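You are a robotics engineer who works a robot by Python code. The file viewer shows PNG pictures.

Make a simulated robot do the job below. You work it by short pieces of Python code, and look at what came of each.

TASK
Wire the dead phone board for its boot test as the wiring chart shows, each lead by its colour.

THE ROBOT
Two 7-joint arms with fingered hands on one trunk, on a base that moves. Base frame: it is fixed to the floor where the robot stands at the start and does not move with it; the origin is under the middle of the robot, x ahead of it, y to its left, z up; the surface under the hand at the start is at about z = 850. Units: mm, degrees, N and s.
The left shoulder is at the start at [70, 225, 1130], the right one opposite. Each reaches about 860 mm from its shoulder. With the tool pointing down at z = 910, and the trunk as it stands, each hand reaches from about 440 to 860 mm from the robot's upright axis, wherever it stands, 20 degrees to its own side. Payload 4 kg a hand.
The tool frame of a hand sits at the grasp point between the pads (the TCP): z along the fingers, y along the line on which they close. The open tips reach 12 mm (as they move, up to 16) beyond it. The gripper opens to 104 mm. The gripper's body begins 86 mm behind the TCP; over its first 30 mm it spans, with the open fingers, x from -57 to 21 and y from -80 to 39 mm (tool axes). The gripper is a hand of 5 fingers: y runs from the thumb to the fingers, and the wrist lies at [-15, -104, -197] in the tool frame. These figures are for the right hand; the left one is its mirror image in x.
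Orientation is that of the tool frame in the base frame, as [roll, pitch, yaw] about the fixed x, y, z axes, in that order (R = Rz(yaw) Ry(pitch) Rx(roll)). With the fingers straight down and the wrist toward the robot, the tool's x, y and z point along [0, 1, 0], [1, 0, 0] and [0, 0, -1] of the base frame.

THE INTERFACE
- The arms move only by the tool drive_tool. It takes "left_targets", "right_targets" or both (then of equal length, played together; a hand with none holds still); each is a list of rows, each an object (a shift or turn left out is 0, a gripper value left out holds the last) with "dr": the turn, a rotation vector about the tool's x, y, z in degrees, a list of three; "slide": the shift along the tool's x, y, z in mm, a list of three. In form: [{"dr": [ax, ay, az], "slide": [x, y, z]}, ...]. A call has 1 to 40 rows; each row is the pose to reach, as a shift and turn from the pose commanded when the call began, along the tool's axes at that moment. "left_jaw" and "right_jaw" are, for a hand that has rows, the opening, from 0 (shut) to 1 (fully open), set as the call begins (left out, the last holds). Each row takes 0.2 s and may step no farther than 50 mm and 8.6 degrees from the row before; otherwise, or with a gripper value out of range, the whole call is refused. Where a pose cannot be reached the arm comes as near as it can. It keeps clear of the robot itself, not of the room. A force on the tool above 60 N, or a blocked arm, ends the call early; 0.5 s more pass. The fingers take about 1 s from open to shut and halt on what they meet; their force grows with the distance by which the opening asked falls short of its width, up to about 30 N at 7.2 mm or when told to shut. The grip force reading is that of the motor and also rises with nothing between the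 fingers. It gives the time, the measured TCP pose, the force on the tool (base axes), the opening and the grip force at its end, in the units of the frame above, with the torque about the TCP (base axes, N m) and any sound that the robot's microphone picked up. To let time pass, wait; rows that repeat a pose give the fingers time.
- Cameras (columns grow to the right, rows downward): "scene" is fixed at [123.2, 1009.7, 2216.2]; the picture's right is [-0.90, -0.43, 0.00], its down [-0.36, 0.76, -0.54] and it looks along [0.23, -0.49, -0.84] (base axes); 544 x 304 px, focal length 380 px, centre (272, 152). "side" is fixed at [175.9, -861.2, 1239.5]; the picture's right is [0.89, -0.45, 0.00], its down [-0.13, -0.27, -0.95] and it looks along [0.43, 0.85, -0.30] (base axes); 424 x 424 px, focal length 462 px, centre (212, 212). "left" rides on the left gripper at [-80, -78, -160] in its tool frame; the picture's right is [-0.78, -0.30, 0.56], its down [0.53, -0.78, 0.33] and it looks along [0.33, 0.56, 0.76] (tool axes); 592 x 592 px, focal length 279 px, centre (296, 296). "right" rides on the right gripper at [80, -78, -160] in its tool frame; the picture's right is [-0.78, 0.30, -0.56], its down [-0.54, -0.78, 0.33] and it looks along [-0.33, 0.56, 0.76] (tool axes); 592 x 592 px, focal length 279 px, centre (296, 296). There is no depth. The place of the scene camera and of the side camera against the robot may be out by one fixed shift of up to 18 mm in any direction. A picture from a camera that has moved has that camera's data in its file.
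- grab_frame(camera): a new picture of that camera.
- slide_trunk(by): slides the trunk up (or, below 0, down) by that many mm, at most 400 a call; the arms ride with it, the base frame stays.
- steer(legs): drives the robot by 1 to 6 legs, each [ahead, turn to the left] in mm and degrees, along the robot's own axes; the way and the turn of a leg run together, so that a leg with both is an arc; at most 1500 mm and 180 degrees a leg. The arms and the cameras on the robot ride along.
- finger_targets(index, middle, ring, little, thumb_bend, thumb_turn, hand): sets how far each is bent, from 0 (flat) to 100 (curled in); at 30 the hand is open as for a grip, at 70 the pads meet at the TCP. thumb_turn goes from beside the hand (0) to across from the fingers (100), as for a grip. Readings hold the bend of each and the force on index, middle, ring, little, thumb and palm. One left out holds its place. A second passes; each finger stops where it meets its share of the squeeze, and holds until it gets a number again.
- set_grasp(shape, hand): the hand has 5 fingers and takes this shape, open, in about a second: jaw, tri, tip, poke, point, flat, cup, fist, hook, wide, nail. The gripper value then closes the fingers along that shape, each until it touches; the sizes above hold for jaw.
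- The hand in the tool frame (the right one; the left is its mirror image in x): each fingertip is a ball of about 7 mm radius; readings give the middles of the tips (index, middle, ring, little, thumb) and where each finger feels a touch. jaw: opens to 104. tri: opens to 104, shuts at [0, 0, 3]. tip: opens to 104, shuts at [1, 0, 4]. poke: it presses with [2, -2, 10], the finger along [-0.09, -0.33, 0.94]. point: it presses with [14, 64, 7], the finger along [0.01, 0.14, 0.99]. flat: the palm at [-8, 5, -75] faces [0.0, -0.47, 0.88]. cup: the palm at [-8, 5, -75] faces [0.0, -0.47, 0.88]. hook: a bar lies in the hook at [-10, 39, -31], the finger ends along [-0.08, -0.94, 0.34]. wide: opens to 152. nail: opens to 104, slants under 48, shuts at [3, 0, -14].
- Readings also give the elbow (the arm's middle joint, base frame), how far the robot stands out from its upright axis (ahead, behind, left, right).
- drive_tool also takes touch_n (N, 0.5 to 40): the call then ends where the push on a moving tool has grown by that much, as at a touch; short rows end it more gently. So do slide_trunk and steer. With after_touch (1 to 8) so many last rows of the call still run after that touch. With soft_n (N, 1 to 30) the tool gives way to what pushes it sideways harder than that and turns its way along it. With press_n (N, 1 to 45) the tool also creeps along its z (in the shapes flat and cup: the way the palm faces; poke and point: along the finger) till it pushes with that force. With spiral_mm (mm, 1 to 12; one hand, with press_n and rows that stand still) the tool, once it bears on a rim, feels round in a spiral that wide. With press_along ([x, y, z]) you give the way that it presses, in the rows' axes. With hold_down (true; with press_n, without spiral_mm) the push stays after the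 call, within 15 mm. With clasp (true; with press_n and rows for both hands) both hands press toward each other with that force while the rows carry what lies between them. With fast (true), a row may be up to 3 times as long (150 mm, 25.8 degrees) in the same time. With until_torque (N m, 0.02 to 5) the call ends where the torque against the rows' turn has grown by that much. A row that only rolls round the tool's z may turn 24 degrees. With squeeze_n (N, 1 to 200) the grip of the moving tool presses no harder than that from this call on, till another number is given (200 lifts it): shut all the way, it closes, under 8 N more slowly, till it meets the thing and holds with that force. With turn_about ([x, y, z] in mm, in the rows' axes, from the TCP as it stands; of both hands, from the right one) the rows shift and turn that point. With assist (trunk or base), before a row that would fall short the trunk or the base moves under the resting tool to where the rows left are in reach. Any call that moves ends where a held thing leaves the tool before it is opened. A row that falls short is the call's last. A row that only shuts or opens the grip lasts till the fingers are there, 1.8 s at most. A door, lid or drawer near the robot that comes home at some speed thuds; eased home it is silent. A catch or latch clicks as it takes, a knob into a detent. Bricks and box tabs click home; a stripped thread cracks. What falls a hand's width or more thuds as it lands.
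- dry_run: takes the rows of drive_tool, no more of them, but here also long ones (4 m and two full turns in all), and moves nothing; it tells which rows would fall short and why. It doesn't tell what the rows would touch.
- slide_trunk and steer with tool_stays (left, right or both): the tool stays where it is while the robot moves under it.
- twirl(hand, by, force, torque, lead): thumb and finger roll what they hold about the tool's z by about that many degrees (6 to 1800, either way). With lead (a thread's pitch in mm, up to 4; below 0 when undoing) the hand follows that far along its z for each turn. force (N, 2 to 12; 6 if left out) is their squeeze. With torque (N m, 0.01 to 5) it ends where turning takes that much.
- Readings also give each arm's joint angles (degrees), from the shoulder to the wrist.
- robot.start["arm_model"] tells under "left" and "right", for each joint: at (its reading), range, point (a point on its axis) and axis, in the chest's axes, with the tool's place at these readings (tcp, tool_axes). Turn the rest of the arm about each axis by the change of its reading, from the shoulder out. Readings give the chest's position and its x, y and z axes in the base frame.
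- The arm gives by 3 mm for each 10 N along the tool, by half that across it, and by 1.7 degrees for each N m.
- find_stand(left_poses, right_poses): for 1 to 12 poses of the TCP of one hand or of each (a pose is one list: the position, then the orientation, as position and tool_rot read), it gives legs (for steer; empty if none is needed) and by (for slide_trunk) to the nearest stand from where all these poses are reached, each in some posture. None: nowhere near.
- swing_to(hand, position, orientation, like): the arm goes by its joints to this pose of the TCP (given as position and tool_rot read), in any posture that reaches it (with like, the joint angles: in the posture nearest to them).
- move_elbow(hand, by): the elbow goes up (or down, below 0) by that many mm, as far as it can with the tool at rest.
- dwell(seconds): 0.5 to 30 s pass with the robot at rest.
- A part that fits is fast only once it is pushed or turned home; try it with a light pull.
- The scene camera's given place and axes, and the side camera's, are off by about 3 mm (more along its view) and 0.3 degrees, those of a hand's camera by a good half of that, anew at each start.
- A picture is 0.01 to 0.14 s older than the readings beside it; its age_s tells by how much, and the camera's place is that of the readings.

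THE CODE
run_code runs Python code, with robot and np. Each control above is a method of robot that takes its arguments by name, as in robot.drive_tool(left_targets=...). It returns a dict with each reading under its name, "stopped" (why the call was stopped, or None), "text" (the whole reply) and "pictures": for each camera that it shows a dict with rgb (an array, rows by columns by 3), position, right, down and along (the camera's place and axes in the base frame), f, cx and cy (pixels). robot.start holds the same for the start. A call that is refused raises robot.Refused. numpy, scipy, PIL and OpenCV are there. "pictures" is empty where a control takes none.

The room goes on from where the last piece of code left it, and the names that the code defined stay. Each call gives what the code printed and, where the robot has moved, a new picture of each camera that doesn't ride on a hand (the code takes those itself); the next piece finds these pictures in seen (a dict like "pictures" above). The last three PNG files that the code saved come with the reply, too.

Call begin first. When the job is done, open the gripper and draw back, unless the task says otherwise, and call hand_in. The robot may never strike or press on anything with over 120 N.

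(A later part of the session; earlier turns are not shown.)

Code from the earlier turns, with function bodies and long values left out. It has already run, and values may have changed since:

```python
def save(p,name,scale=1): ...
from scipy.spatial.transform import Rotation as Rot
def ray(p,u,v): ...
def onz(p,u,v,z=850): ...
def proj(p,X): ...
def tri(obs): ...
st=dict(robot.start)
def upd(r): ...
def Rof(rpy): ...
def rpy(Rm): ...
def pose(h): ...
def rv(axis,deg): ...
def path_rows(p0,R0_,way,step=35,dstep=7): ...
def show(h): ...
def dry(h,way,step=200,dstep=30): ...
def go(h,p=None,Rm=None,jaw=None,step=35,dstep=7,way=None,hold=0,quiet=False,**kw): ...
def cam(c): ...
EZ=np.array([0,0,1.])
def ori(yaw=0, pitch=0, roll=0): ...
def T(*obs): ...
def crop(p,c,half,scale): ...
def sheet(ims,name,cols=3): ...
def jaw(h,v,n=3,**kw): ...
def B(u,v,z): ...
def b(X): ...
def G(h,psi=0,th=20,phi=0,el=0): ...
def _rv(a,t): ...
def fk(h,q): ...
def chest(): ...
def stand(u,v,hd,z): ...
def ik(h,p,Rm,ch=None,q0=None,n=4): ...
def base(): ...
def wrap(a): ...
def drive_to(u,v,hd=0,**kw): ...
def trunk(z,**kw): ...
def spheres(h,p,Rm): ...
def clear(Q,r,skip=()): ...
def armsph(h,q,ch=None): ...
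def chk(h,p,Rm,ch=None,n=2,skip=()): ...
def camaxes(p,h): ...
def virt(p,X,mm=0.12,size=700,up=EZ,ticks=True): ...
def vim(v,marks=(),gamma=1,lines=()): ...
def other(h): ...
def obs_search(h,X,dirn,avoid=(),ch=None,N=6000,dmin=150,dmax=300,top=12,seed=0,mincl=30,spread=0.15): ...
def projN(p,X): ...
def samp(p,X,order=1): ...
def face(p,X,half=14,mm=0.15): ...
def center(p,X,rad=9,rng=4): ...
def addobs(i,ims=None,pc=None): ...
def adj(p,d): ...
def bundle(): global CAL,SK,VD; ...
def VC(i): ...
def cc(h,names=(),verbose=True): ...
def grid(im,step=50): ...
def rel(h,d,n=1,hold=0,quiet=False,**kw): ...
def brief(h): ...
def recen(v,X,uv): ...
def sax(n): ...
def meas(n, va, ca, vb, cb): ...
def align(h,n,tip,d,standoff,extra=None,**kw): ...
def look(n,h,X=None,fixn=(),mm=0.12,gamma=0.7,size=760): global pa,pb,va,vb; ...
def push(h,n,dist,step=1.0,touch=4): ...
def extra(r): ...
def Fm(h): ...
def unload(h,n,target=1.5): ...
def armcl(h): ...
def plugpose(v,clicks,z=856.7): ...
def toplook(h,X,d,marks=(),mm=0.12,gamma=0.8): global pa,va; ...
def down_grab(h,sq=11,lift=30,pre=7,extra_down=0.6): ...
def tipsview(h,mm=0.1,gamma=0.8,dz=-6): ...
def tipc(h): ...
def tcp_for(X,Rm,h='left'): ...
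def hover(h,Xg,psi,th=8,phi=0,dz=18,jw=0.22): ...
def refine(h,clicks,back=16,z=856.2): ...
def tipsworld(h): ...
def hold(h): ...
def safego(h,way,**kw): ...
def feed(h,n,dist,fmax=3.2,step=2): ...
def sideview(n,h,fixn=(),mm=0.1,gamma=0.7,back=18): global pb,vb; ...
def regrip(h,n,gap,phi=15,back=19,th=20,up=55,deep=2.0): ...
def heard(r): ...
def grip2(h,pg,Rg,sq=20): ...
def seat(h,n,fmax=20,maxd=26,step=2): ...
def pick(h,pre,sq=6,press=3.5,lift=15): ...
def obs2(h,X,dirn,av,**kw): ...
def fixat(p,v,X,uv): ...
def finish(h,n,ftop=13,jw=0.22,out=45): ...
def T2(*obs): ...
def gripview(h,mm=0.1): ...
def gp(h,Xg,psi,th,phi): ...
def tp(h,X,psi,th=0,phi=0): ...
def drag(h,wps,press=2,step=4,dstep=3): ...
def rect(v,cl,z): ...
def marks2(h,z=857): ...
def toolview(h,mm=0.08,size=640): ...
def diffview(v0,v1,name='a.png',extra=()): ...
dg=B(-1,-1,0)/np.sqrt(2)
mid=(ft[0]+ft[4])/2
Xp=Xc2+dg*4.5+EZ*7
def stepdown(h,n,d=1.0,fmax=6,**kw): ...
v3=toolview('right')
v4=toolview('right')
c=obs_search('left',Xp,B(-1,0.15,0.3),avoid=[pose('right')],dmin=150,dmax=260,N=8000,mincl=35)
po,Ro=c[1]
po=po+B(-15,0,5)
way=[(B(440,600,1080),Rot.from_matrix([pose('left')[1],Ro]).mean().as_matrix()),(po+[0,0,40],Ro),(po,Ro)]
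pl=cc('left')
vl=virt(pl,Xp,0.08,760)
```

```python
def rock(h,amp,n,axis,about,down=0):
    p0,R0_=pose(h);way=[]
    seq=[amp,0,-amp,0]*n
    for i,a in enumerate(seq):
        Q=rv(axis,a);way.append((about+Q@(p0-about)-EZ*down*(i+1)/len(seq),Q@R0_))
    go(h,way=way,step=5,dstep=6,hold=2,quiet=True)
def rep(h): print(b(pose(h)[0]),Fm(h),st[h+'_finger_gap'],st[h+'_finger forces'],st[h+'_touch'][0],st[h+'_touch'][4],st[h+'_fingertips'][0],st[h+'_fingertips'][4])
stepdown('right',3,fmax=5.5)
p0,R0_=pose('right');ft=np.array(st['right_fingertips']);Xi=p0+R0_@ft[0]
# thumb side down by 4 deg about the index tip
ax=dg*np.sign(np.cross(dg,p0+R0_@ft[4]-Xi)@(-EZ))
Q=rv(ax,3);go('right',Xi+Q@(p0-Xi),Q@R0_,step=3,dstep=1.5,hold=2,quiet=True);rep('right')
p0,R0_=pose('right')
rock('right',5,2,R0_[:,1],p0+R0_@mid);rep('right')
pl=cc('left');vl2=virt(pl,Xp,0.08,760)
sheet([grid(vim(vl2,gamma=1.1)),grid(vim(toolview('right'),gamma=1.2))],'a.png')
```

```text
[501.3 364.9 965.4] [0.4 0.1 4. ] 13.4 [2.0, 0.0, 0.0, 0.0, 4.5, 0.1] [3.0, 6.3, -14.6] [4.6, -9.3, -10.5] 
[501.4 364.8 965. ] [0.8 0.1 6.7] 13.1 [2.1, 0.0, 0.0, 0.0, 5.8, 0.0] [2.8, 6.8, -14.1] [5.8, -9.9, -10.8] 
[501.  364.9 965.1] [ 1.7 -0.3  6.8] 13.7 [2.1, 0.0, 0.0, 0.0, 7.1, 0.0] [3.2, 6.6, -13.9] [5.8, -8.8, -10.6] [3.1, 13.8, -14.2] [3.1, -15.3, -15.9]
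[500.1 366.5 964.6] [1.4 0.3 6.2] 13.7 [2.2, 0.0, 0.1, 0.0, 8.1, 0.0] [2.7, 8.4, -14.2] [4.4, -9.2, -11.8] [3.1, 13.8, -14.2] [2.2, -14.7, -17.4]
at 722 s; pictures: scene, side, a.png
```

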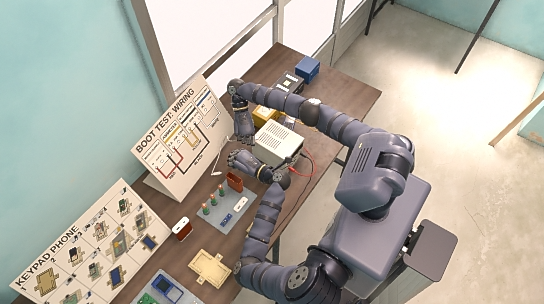

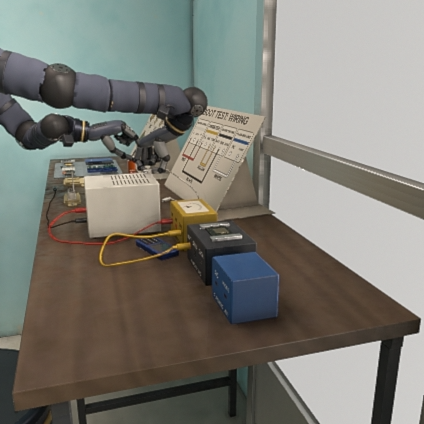

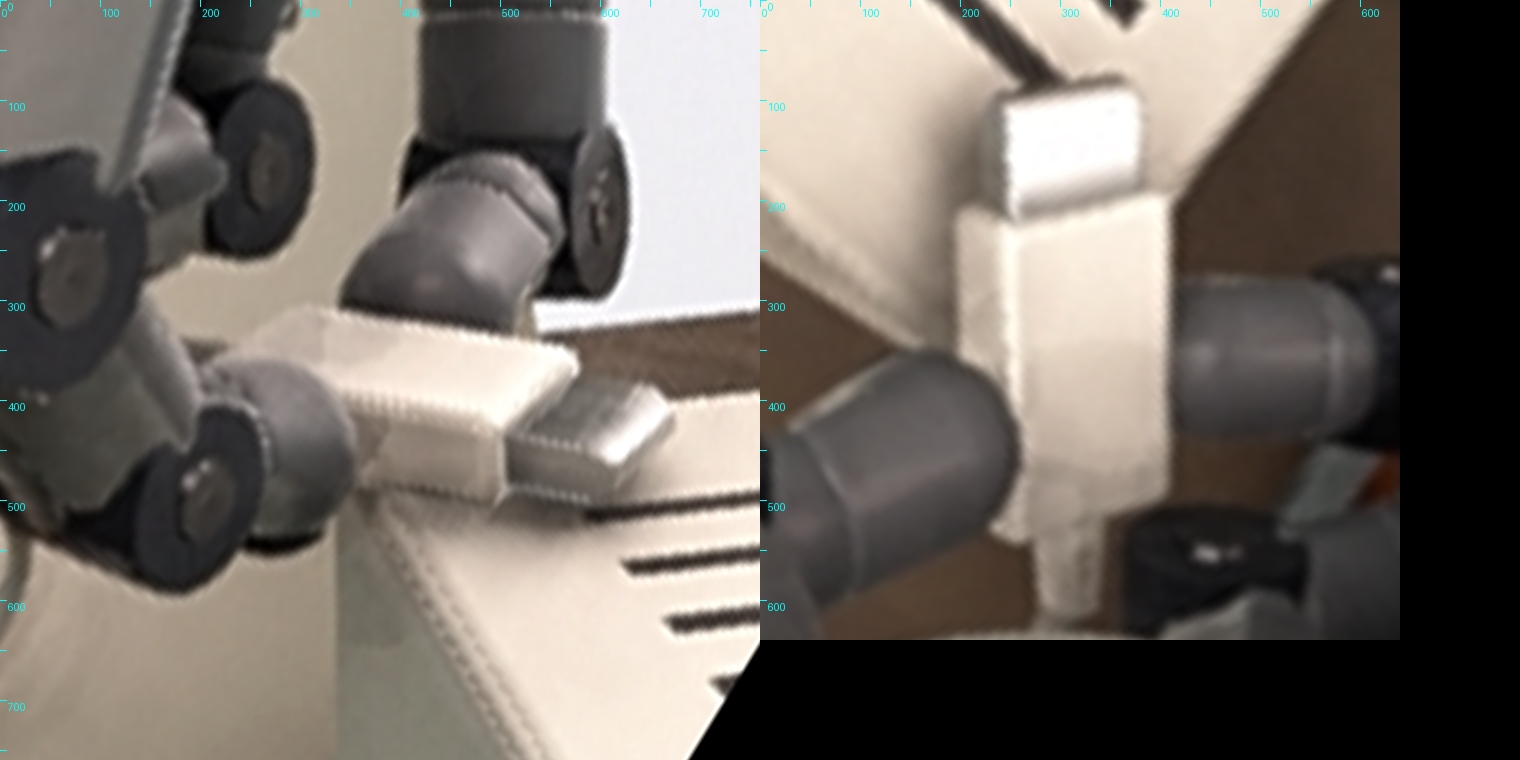

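```python
jaw('right',0.0,3,squeeze_n=3)
for i in range(6):
    rel('right',[0,0,1.5],1,hold=2,quiet=True);rep('right')
    if Fm('right')[2]<0.7: break
rel('right',[0,0,1.0],1,hold=1,quiet=True)
rel('right',B(2.8,0.5,0),2,hold=2,quiet=True);rep('right')
stepdown('right',3,fmax=1.0)
jaw('right',0.0,4,squeeze_n=1);rep('right')
stepdown('right',4,fmax=4)
pl=cc('left');vl2=virt(pl,Xp,0.08,760)
sheet([grid(vim(vl2,gamma=1.1)),grid(vim(toolview('right'),gamma=1.2))],'a.png')
```

```text
[501.5 365.3 966.3] [ 2.6 -0.3  5.8] 12.2 [3.1, 0.1, 0.0, 0.0, 9.2, 0.1] [2.3, 7.9, -13.5] [4.1, -8.9, -10.9] [3.7, 12.6, -12.7] [1.9, -14.4, -16.0]
[501.4 365.2 966.7] [1.1 0.7 2.8] 11.9 [2.9, 0.1, 0.1, 0.1, 6.8, 0.1] [3.2, 8.2, -13.9] [4.4, -8.9, -11.5] [3.7, 12.6, -12.7] [1.9, -14.4, -16.0]
[501.4 366.6 967.6] [0.6 0.7 2.2] 11.7 [2.8, 0.1, 0.0, 0.1, 4.6, 0.0] [2.9, 8.4, -13.2] [4.3, -10.3, -12.5] [3.7, 12.6, -12.7] [1.3, -16.1, -15.1]
[500.7 365.9 968.7] [-0.4 -0.1  0.3] 11.4 [2.4, 0.0, 0.0, 0.0, 2.6, 0.0] [2.4, 6.9, -13.2] [3.6, -9.7, -13.2] [3.7, 12.6, -12.7] [1.3, -16.1, -15.1]
[503.7 365.8 968.2] [-0.2  0.1 -0. ] 11.4 [2.3, 0.0, 0.0, 0.1, 2.4, 0.0] [2.5, 6.3, -13.1] [1.2, -9.4, -15.3] [3.7, 12.6, -12.7] [2.3, -15.1, -13.4]
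[504.2 365.  967.2] [0.4 0.4 0.1] 11.4 [2.4, 0.0, 0.0, 0.0, 2.4, 0.0] [3.2, 7.3, -12.6] [2.4, -9.1, -14.8] 
[504.9 365.9 967.4] [-0.5  0.2 -0.2] 11.4 [2.5, 0.0, 0.1, 0.0, 2.4, 0.0] [3.0, 7.7, -12.5] [2.5, -8.8, -15.2] 
[503.  365.5 966.5] [-0.1  0.1  0.8] 11.5 [2.6, 0.0, 0.0, 0.0, 2.5, 0.0] [2.5, 7.6, -12.4] [1.4, -9.3, -14.8] 
[503.  365.5 966.1] [-0.  -0.   0.4] 13.9 [0.8, 0.0, 0.0, 0.0, 0.8, 0.1] [2.9, 6.8, -13.8] [2.1, -9.4, -14.4] [2.9, 13.0, -13.6] [3.0, -16.2, -14.7]
[503.2 366.2 965.9] [-0.2 -0.1  0.8] 12.8 [1.3, 0.0, 0.0, 0.0, 1.3, 0.0] [3.5, 6.9, -14.5] [2.2, -8.8, -14.9] 
[503.7 365.4 964.3] [0.5 0.5 1.7] 12.8 [1.2, 0.1, 0.0, 0.1, 1.3, 0.0] [2.8, 7.6, -14.5] [2.6, -8.4, -14.5] 
[504.7 367.7 964.8] [-0.1 -0.2  1.8] 12.9 [1.4, 0.0, 0.0, 0.1, 1.2, 0.1] [3.2, 7.5, -13.6] [2.3, -8.6, -15.4] 
[504.6 366.  963.1] [-0.2 -0.1  1.4] 12.9 [1.4, 0.0, 0.0, 0.0, 1.3, 0.0] [2.5, 7.1, -14.0] [1.6, -9.6, -14.9]
at 733 s; pictures: scene, side, a.png
```

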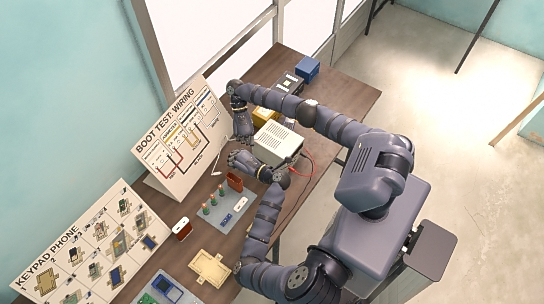

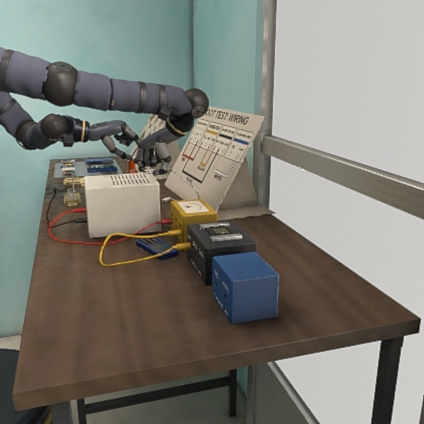

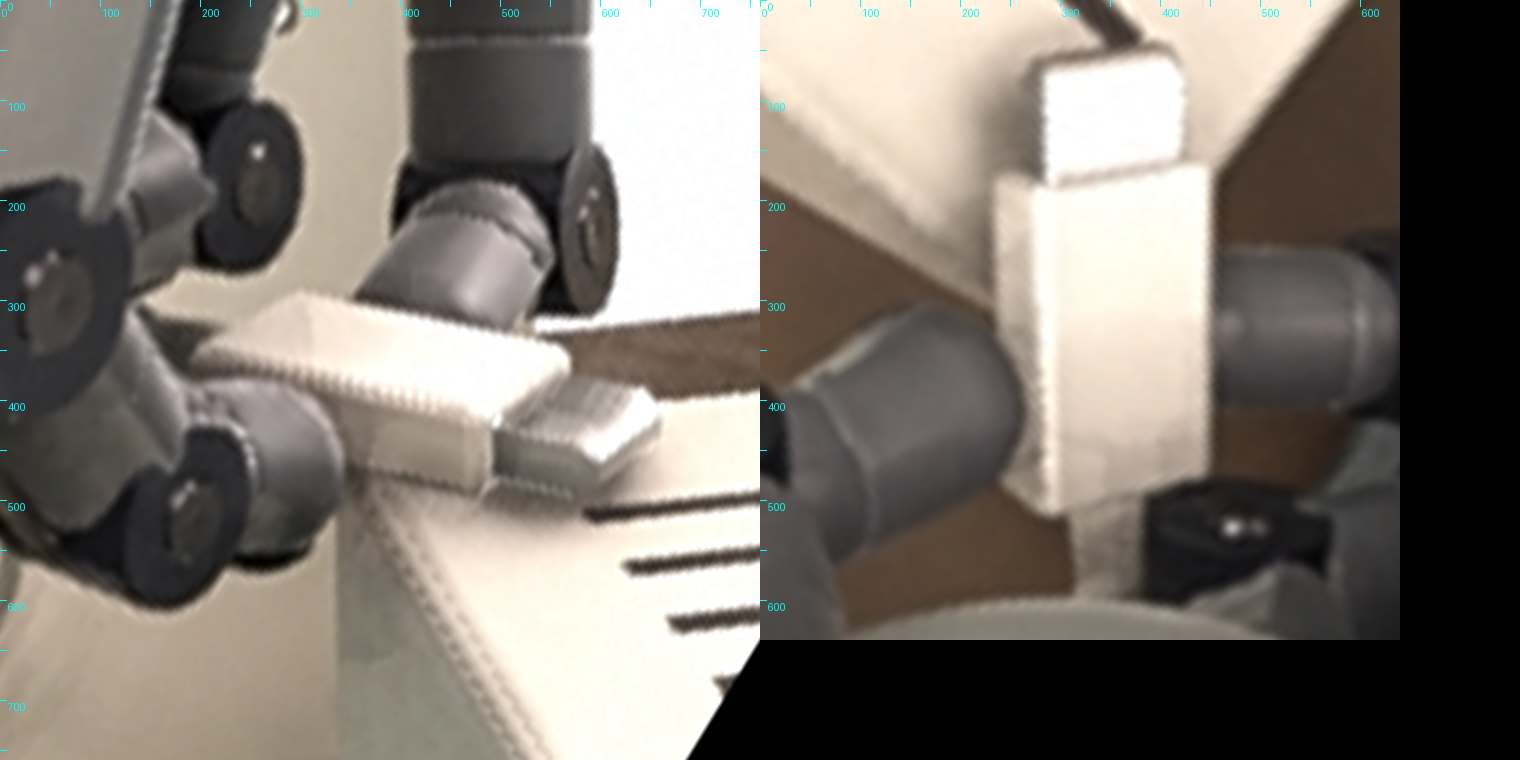

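```python
jaw('right',0.0,5,squeeze_n=5);rep('right')
rel('right',[0,0,4],2,hold=1,quiet=True)
jaw('right',0.0,5,squeeze_n=10);rep('right')
rel('right',[0,0,6],2,hold=2,quiet=True);rep('right')
v5=toolview('right');X=pose('right')[0]+[0,0,16];vl2=virt(cc('left'),X,0.08,640)
for i in range(2): r=upd(robot.dwell(seconds=6));rep('right')
v6=toolview('right');vl3=virt(cc('left'),X,0.08,640)
diffview(v5,v6,extra=[grid(vim(vl2,gamma=1.1)),grid(vim(vl3,gamma=1.1))])
```

```text
[504.7 365.9 963. ] [-0.2 -0.   1.1] 11.5 [4.7, 0.0, 0.0, 0.0, 5.0, 0.1] [2.6, 7.1, -13.8] [3.1, -8.9, -15.1] [2.8, 11.5, -13.9] [3.2, -15.4, -14.4]
[503.9 365.4 966. ] [ 0.1  0.3 -0.1] 10.7 [10.2, 0.0, 0.0, 0.0, 10.2, 0.0] [4.1, 7.0, -13.8] [2.8, -9.4, -15.4] [4.7, 11.9, -13.9] [3.1, -14.0, -14.2]
[504.7 365.2 971.2] [-0.3 -0.2 -0.2] 10.7 [10.2, 0.0, 0.1, 0.0, 10.2, 0.0] [4.1, 7.5, -14.0] [2.7, -8.7, -14.9] [4.7, 11.9, -13.9] [3.1, -14.0, -14.2]
[504.7 365.3 971.2] [ 0. -0. -0.] 10.6 [9.8, 0.0, 0.1, 0.1, 9.7, 0.1] [4.2, 7.1, -14.2] [2.9, -9.0, -15.3] [4.7, 11.9, -13.9] [3.1, -14.0, -14.2]
[504.7 365.3 971.2] [-0.1  0.  -0.1] 10.6 [9.8, 0.0, 0.1, 0.1, 9.8, 0.0] [4.4, 7.1, -14.3] [3.0, -8.9, -14.3] [4.7, 11.9, -13.9] [3.1, -14.0, -14.2]
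at 749 s; pictures: scene, side, a.png
```

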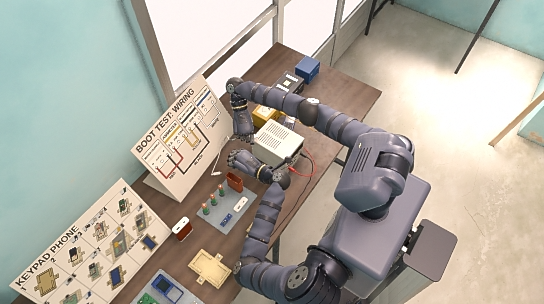

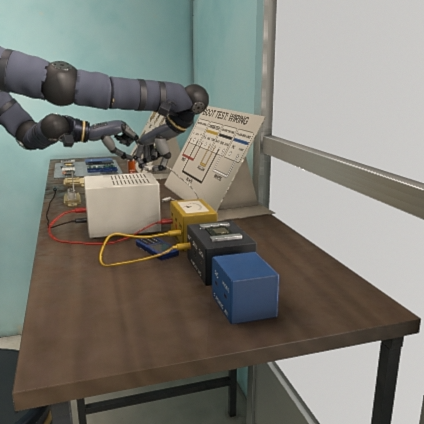

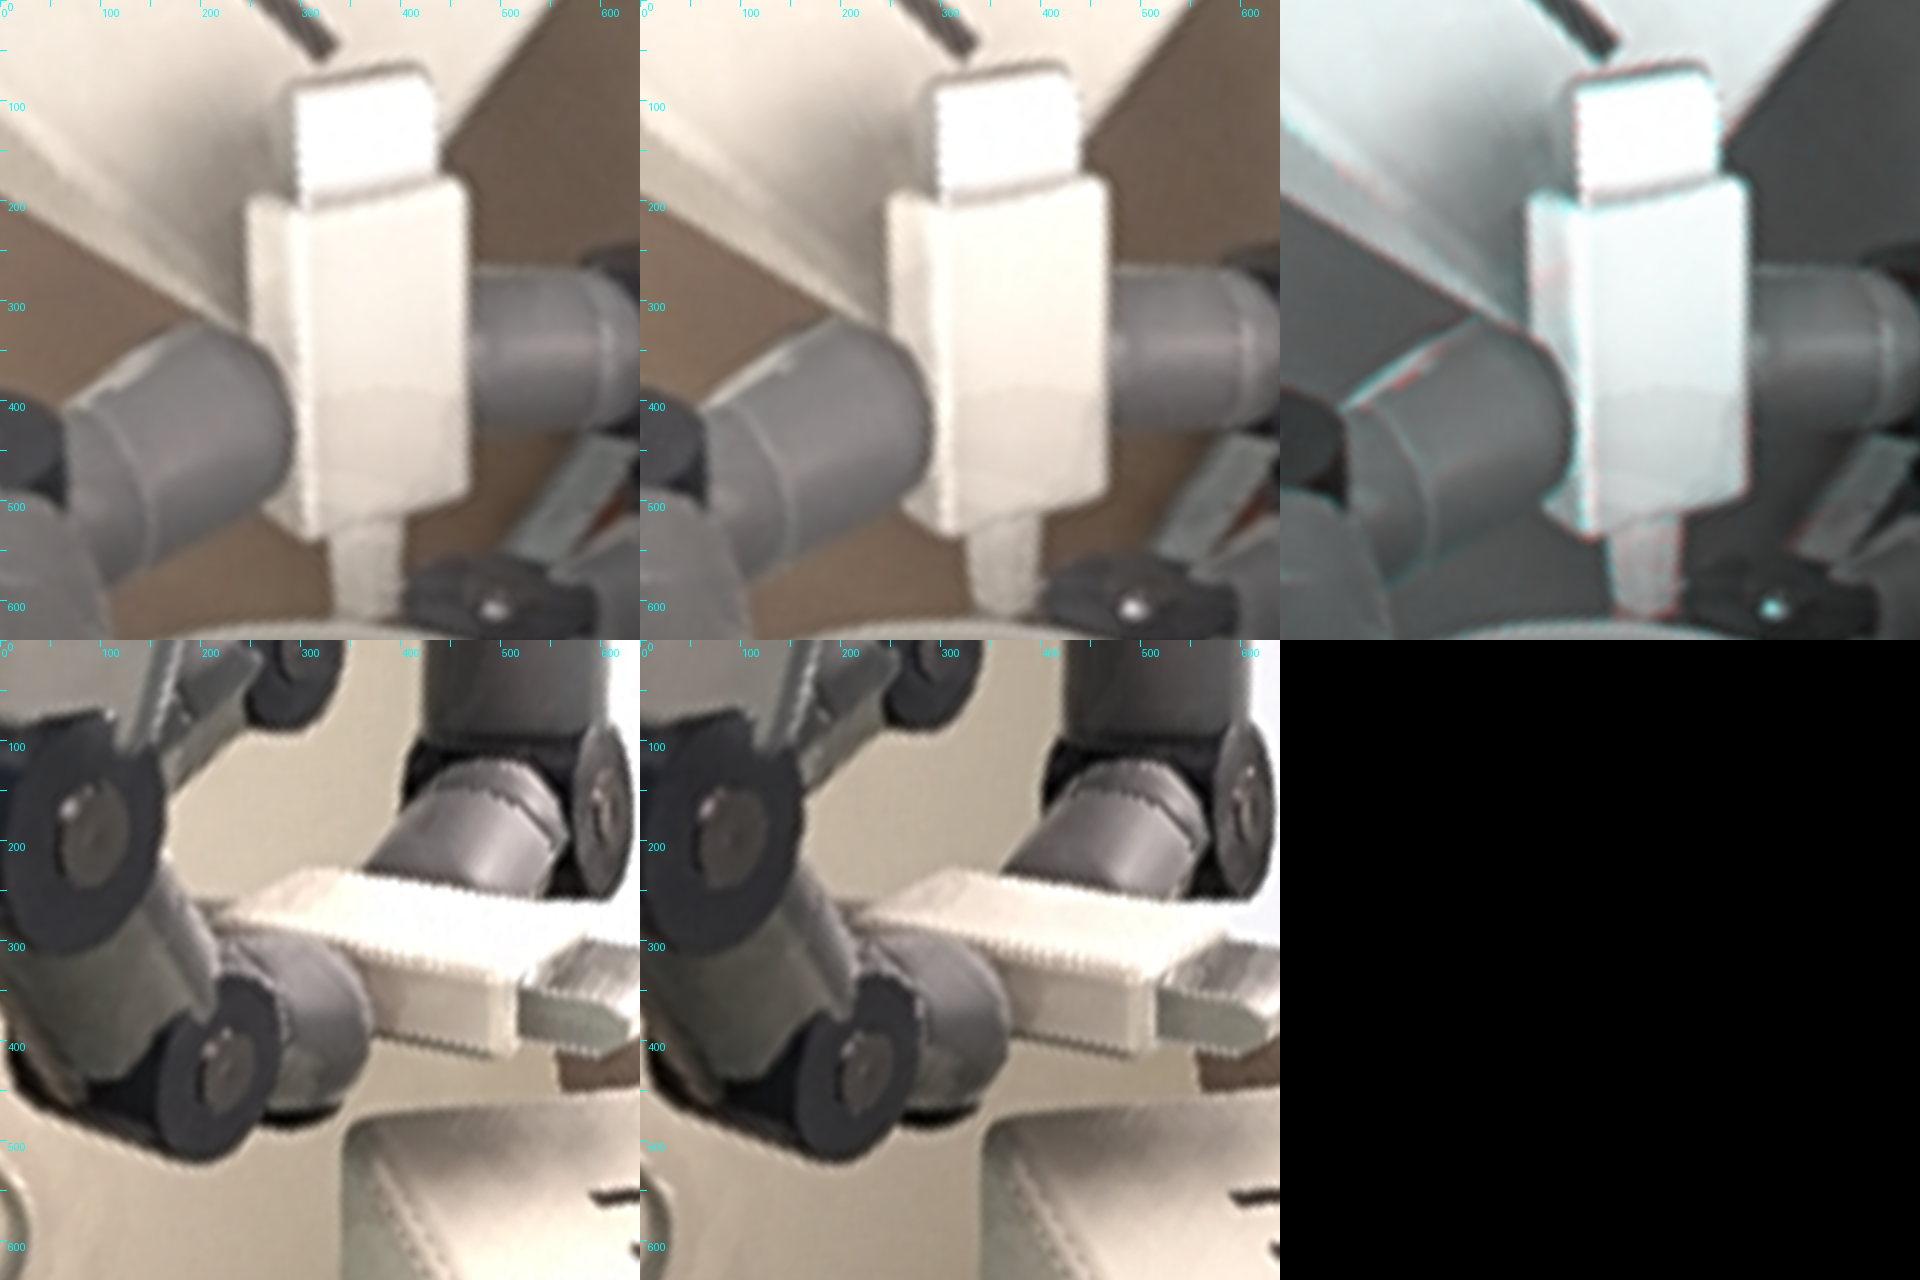

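```python
pl0,Rl0=pose('left')
safego('left',[(pl0+B(-10,20,70),Rl0),(B(400,740,1090),G('left',-90,10,-10))],step=25,dstep=6)
way=[gp('right',B(525,390,1020),225,5,0),gp('right',B(545,430,1060),160,5,0),gp('right',B(550,470,1120),90,5,-10)]
for w in way: print(chk('right',*w))
safego('right',way,step=20,dstep=6,hold=1);rep('right')
v7=toolview('right');diffview(v6,v7);save(cam('right'),'r.png',1.2)
```

```text
left pos [518.0, 660.9, 1088.4] rot [169.7, 9.8, 78.7] F [0.7, -0.3, 0.1] gap 23.9 grip 0.0 ff [0.0, 0.0, 0.1, 0.1, 0.2, 0.0] q [27.6, 33.9, -22.2, 135.8, 27.6, -96.5, 46.2] elb [291.2, 937.4, 1052.5] t 752.0 stop None
   err [ 0.2 -2.  -1.6] 0.2
   armcl (148.1, 'table', 0)
({'q': array([  81.,    9.,  -79.,   17.,  106., -109., -122.]), 'err': 0.5, 'margin': 6, 'elb': array([ 314.,  316., 1238.]), 'wr': array([ 622.,  340., 1201.])}, 'hand', (38.6, 'supply', 4), 'arm', (132.2, 'chartm25', 4))
({'q': array([ 71.,  33., -64.,  67.,  97., -72., -41.]), 'err': 0.0, 'margin': 43, 'elb': array([ 264.,  183., 1205.]), 'wr': array([ 541.,  321., 1240.])}, 'hand', (85.7, 'supply', 0), 'arm', (177.5, 'supply', 0))
({'q': array([ 81.,  36., -80., 101.,  43., -72.,  70.]), 'err': 0.0, 'margin': 43, 'elb': array([ 264.,  167., 1251.]), 'wr': array([ 416.,  437., 1280.])}, 'hand', (155.9, 'case', 0), 'arm', (222.2, 'supply', 0))
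right pos [620.8, 370.9, 1107.5] rot [169.8, -4.9, 81.3] F [-0.6, 0.6, 0.5] gap 10.6 grip 9.9 ff [9.7, 0.0, 0.0, 0.0, 9.6, 0.0] q [65.5, 31.7, -59.0, 102.0, 34.0, -81.6, 58.6] elb [283.4, 143.0, 1178.6] t 757.8 stop None
   err [-2.2  0.9  2. ] 0.2
   armcl (154.4, 'supply', 0)
[ 550.3  469.2 1107.5] [-0.1  0.  -0.1] 10.6 [9.7, 0.0, 0.0, 0.0, 9.6, 0.0] [4.7, 6.3, -14.4] [2.8, -9.1, -14.9] [4.7, 11.9, -13.9] [3.1, -14.0, -14.2]
at 758 s; pictures: scene, side, a.png, r.png
```

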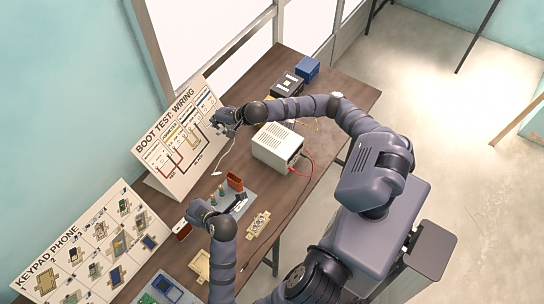

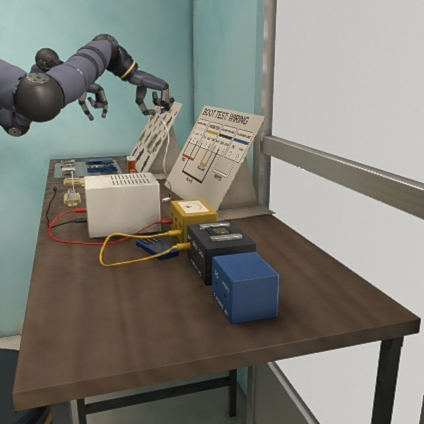

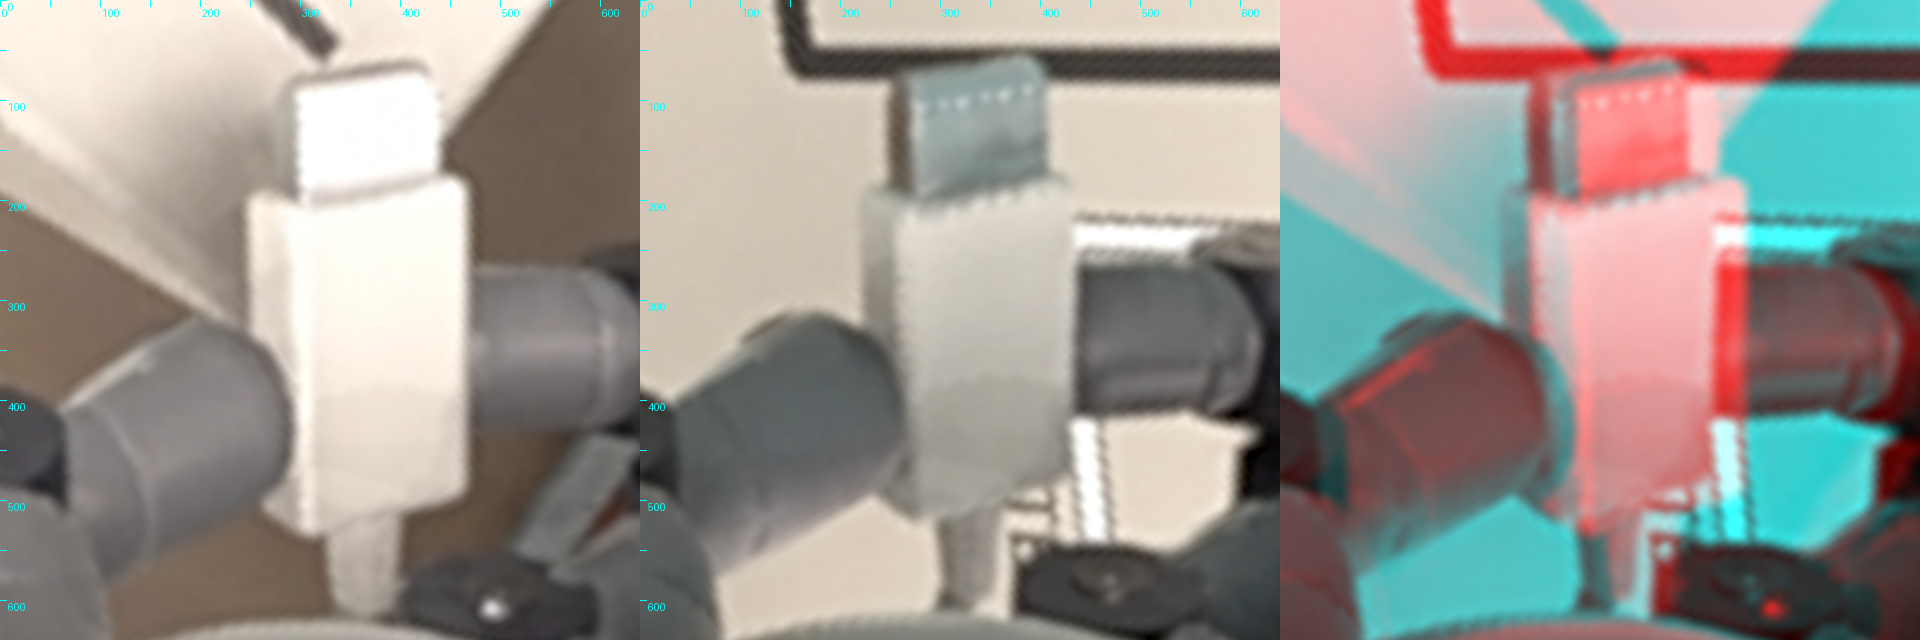

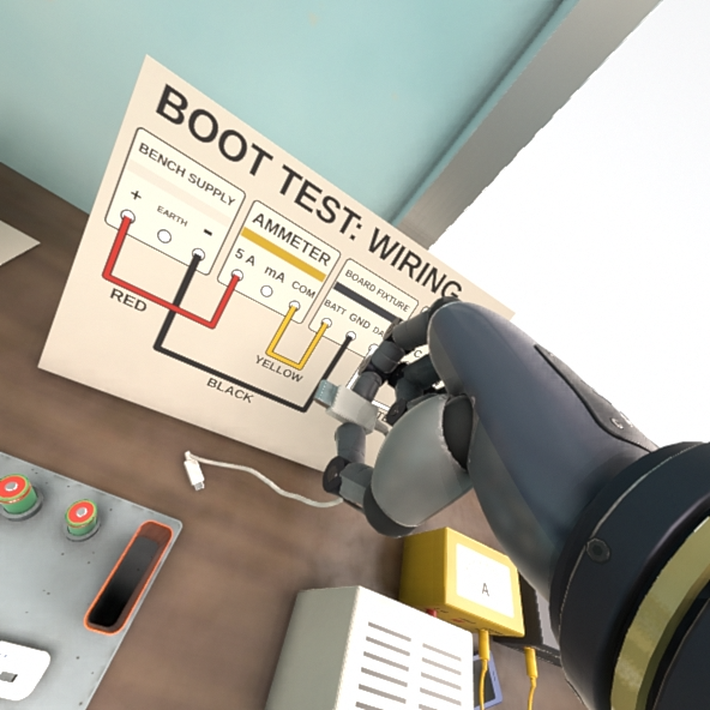

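```python
go('right',*gp('right',B(565,500,1130),90,5,-15),step=15,quiet=True)
trunk(1440);rep('right')
way=[gp('right',B(570,490,1340),90,5,-25)]
safego('right',way,step=12,dstep=3,hold=1);rep('right')
way=[gp('right',B(570,460,1435),90,5,-40),gp('right',B(570,250,1435),80,5,-40),gp('right',B(540,60,1435),60,5,-40),gp('right',B(400,-120,1435),40,5,-40),gp('right',B(290,-200,1330),30,5,-30),gp('right',B(400,-90,1080),30,5,-10)]
for w in way: print(chk('right',*w)[0])
print(dry('right',way))
v8=toolview('right');diffview(v7,v8);save(cam('side'),'d.png',2)
```

```text
trunk [ -81.7  572.4    0.2 1440.1] None
[ 569.7  498.8 1264. ] [-0.1  0.  -0.1] 10.6 [9.5, 0.1, 0.0, 0.0, 9.7, 0.0] [4.3, 6.9, -14.5] [2.8, -9.0, -14.7] [4.7, 11.9, -13.9] [3.1, -14.0, -14.2]
right pos [648.9, 385.8, 1329.6] rot [154.8, -4.4, 82.4] F [-0.4, 0.7, -0.5] gap 10.6 grip 10.6 ff [9.5, 0.0, 0.0, 0.0, 9.6, 0.0] q [69.1, 29.6, -59.4, 104.4, 22.7, -79.1, 61.4] elb [299.1, 151.0, 1343.1] t 762.9 stop None
   err [-0.8  0.1  3. ] 0.2
   armcl (309.4, 'supply', 0)
[ 575.5  488.6 1329.6] [-0.1  0.  -0.1] 10.6 [9.5, 0.0, 0.0, 0.0, 9.6, 0.0] [4.5, 6.8, -13.0] [2.4, -9.1, -14.8] [4.7, 11.9, -13.9] [3.1, -14.0, -14.2]
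{'q': array([ 83.,  39., -69., 110.,  21., -72.,  71.]), 'err': 0.0, 'margin': 34, 'elb': array([ 256.,  155., 1414.]), 'wr': array([ 374.,  427., 1506.])}
{'q': array([ 71.,  63., -54., 110.,  28., -60.,  60.]), 'err': 0.0, 'margin': 34, 'elb': array([ 150.,   62., 1397.]), 'wr': array([ 371.,  251., 1506.])}
{'q': array([ 55.,  75., -36., 103.,  26., -59.,  59.]), 'err': 0.0, 'margin': 41, 'elb': array([  79.,   33., 1396.]), 'wr': array([ 354.,  129., 1506.])}
{'q': array([  0.,  66.,  38., 102.,  22., -66.,  39.]), 'err': 0.0, 'margin': 42, 'elb': array([   6.,   42., 1315.]), 'wr': array([ 249.,    9., 1506.])}
{'q': array([ -3.,  48.,  57.,  99.,  20., -69.,  19.]), 'err': 0.0, 'margin': 45, 'elb': array([ -11.,   90., 1232.]), 'wr': array([ 171.,  -60., 1434.])}
{'q': array([  1.,  72., -16.,  84.,  25., -52.,  84.]), 'err': 0.0, 'margin': 60, 'elb': array([  10.,   35., 1336.]), 'wr': array([ 304.,    9., 1240.])}
every row is in reach
right fingertips at the last pose, as now bent (base frame): [[388.0, -167.0, 1080.0], [365.0, -153.0, 1120.0], [348.0, -155.0, 1124.0], [335.0, -158.0, 1128.0], [378.0, -143.0, 1076.0]]
at 764 s; pictures: scene, side, a.png, d.png
```

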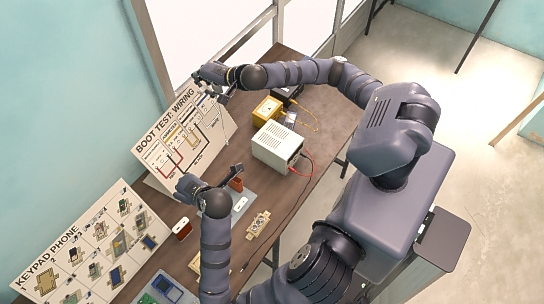

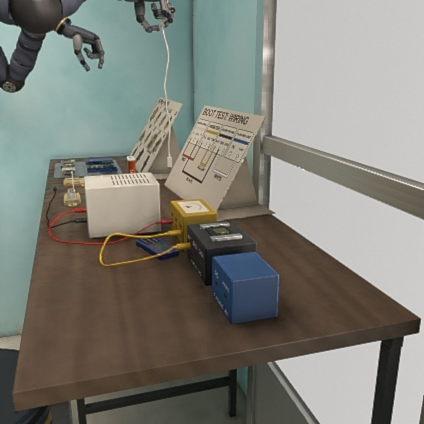

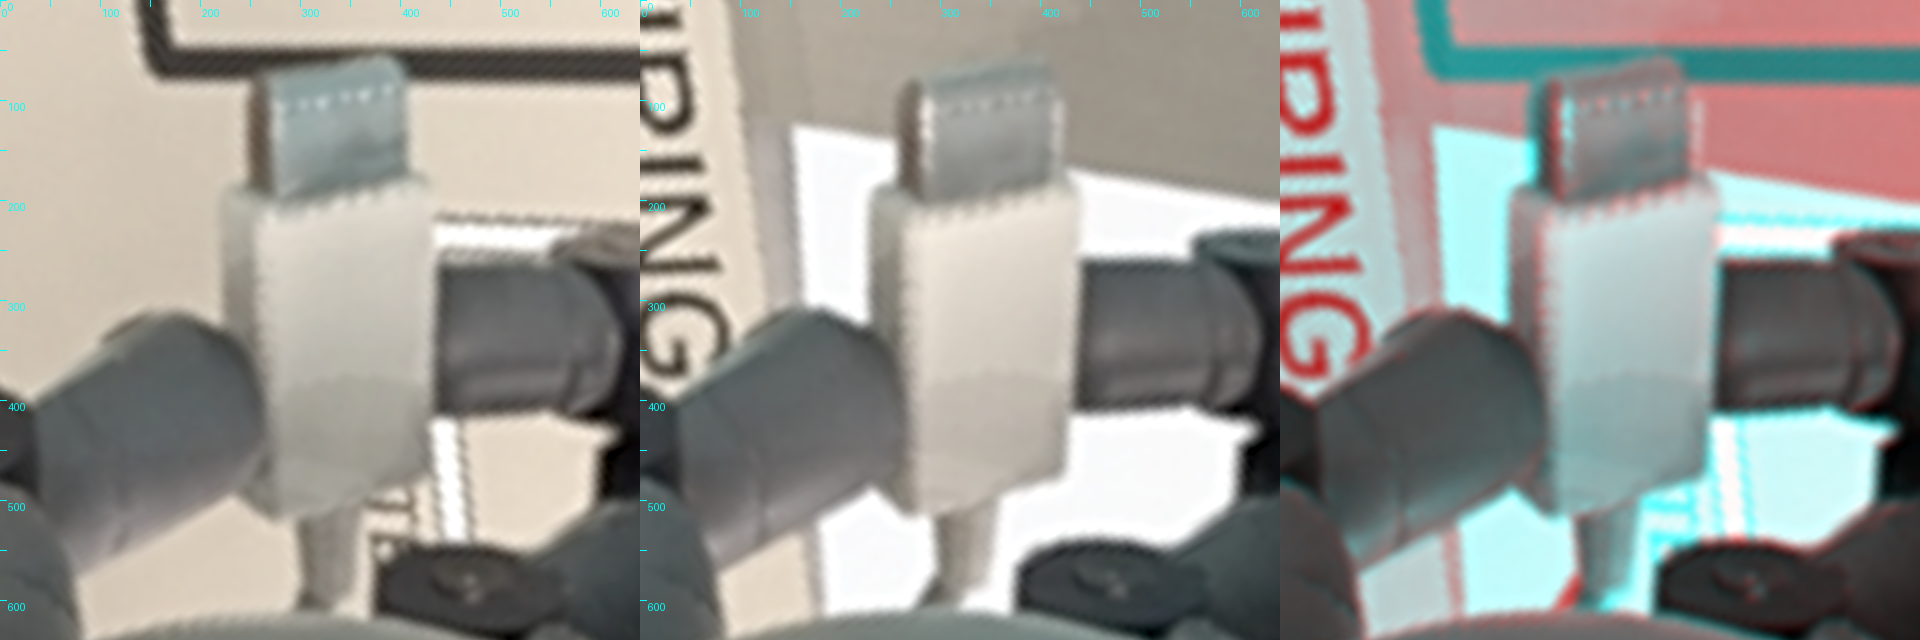

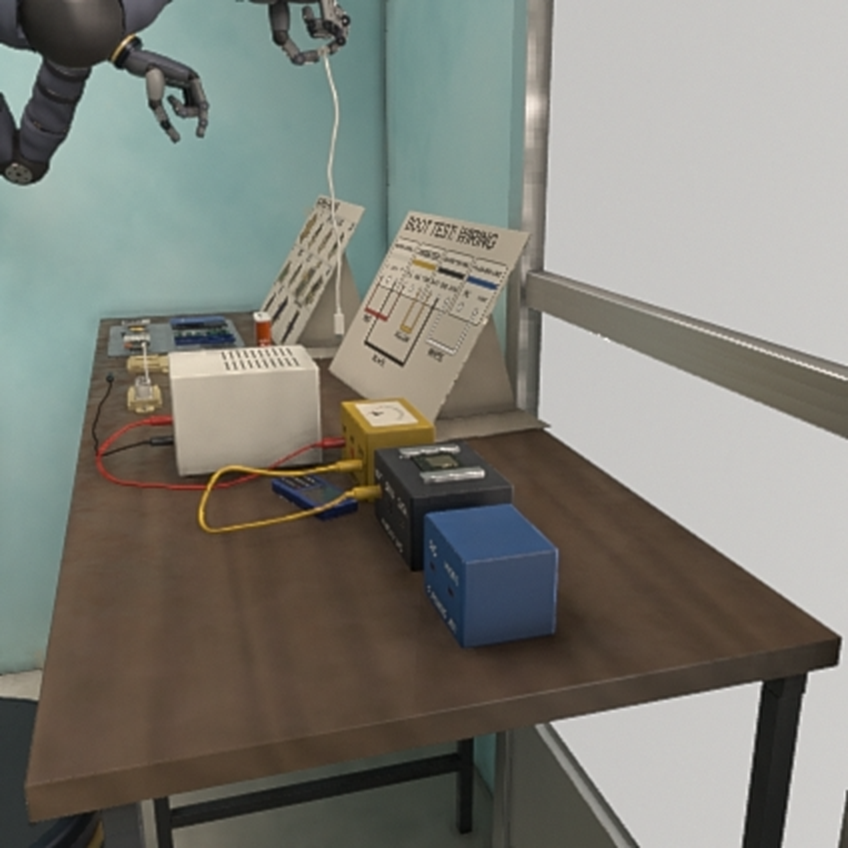

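```python
safego('right',[gp('right',B(570,460,1420),90,5,-38),gp('right',B(565,250,1420),80,5,-40)],step=14,dstep=3,quiet=True);rep('right')
safego('right',[gp('right',B(500,60,1420),60,5,-40),gp('right',B(380,-120,1420),40,5,-38),gp('right',B(310,-180,1340),30,5,-30)],step=15,dstep=3,hold=2);rep('right')
r=upd(robot.dwell(seconds=3))
v9=toolview('right');diffview(v8,v9);save(cam('side'),'d.png',2);save(cam('right'),'r.png',1.2)
```

```text
armcl (411.2, 'supply', 0)
[ 575.4  246.  1406.7] [-0.1  0.  -0.1] 10.6 [9.5, 0.1, 0.0, 0.0, 9.7, 0.1] [3.8, 6.7, -14.1] [3.6, -8.7, -15.4] [4.7, 11.9, -13.9] [3.1, -14.0, -14.2]
right pos [275.8, -236.2, 1327.8] rot [149.9, -4.1, 22.9] F [-0.3, 0.3, -1.2] gap 10.6 grip 9.8 ff [10.1, 0.0, 0.0, 0.0, 10.3, 0.0] q [53.6, 114.5, -67.9, 101.5, 30.7, -42.8, 90.5] elb [-95.1, 53.1, 1517.9] t 777.2 stop None
   err [-1.2  0.4  0.6] 0.2
   armcl (511.8, 'supply', 4)
[ 311.3 -186.9 1327.8] [-0.2 -0.2 -0.6] 10.6 [10.1, 0.0, 0.0, 0.0, 10.3, 0.0] [3.5, 7.4, -13.7] [2.0, -9.0, -15.7] [4.7, 11.9, -13.9] [2.7, -13.6, -15.4]
at 781 s; pictures: scene, side, a.png, d.png, r.png
```

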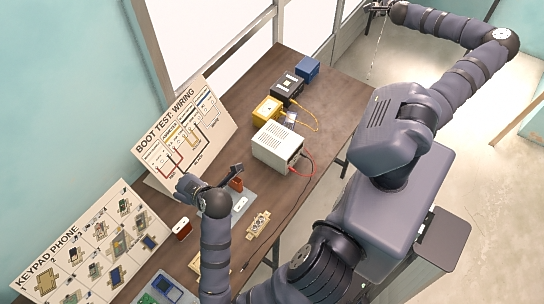

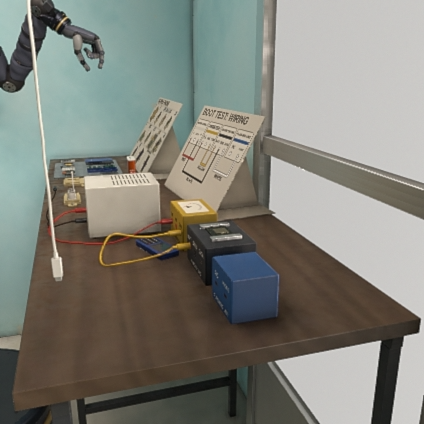

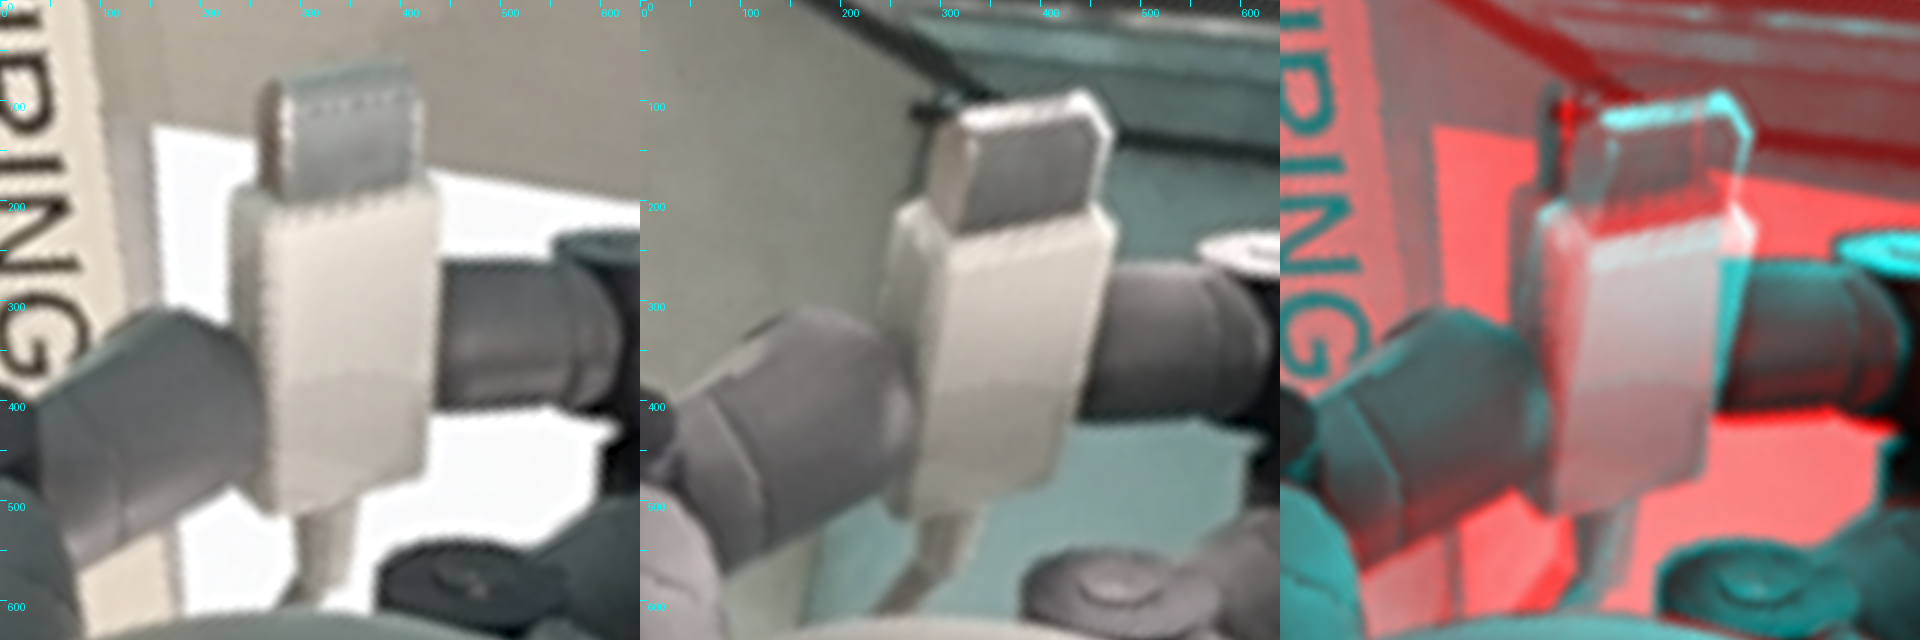

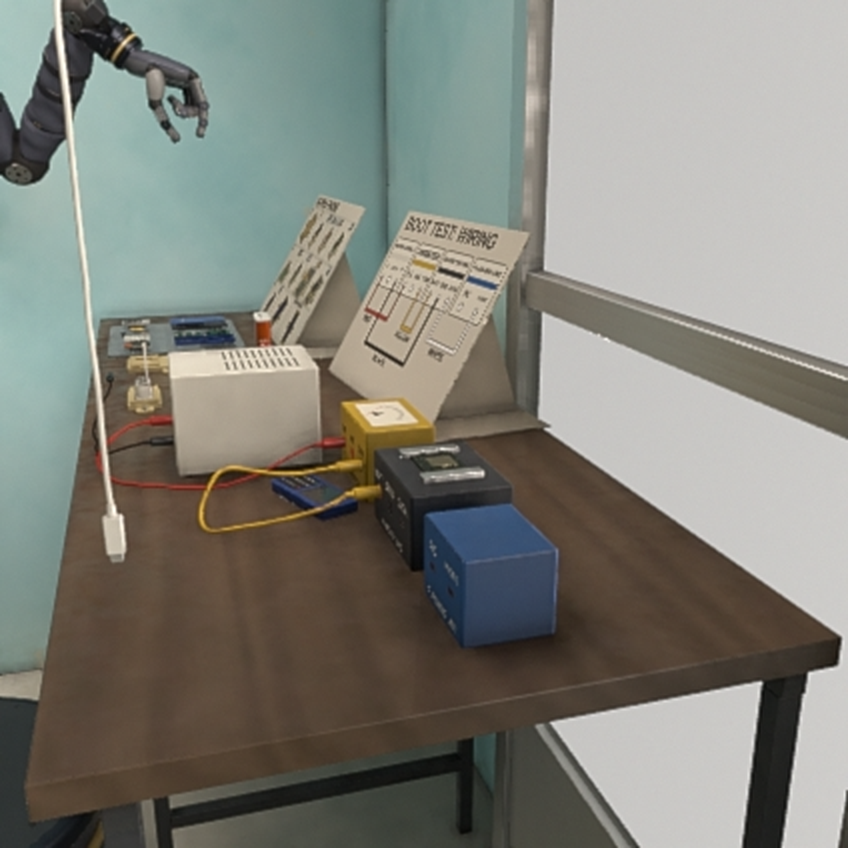

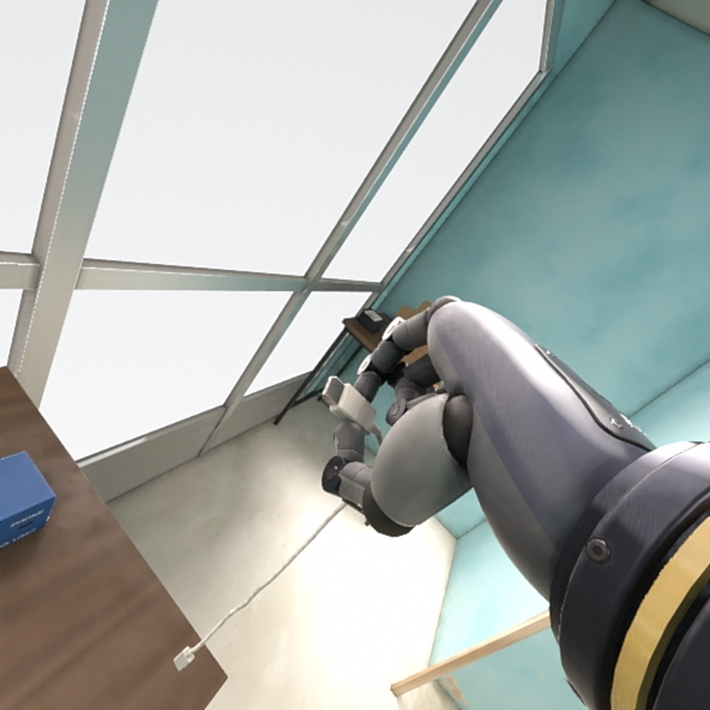

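```python
pr=cc('right');ps_=cam('side')
Xt,e=tri([(pr,179/1.2,665/1.2),(ps_,117/2,560/2)]);print(b(Xt),e)
sheet([grid(vim(virt(pr,Xt+[0,0,20],0.2,500))),grid(vim(virt(ps_,Xt+[0,0,20],0.2,500))),grid(vim(virt(cam('scene'),Xt+[0,0,20],0.4,500)))],'a.png');print(b(pr['position']))
```

```text
[ 282.1 -204.3  961.4] [[-1.8, -2.4], [-2.7, 0.3]]
[ 295.1  -24.3 1434.2]
at 781 s; pictures: a.png
```

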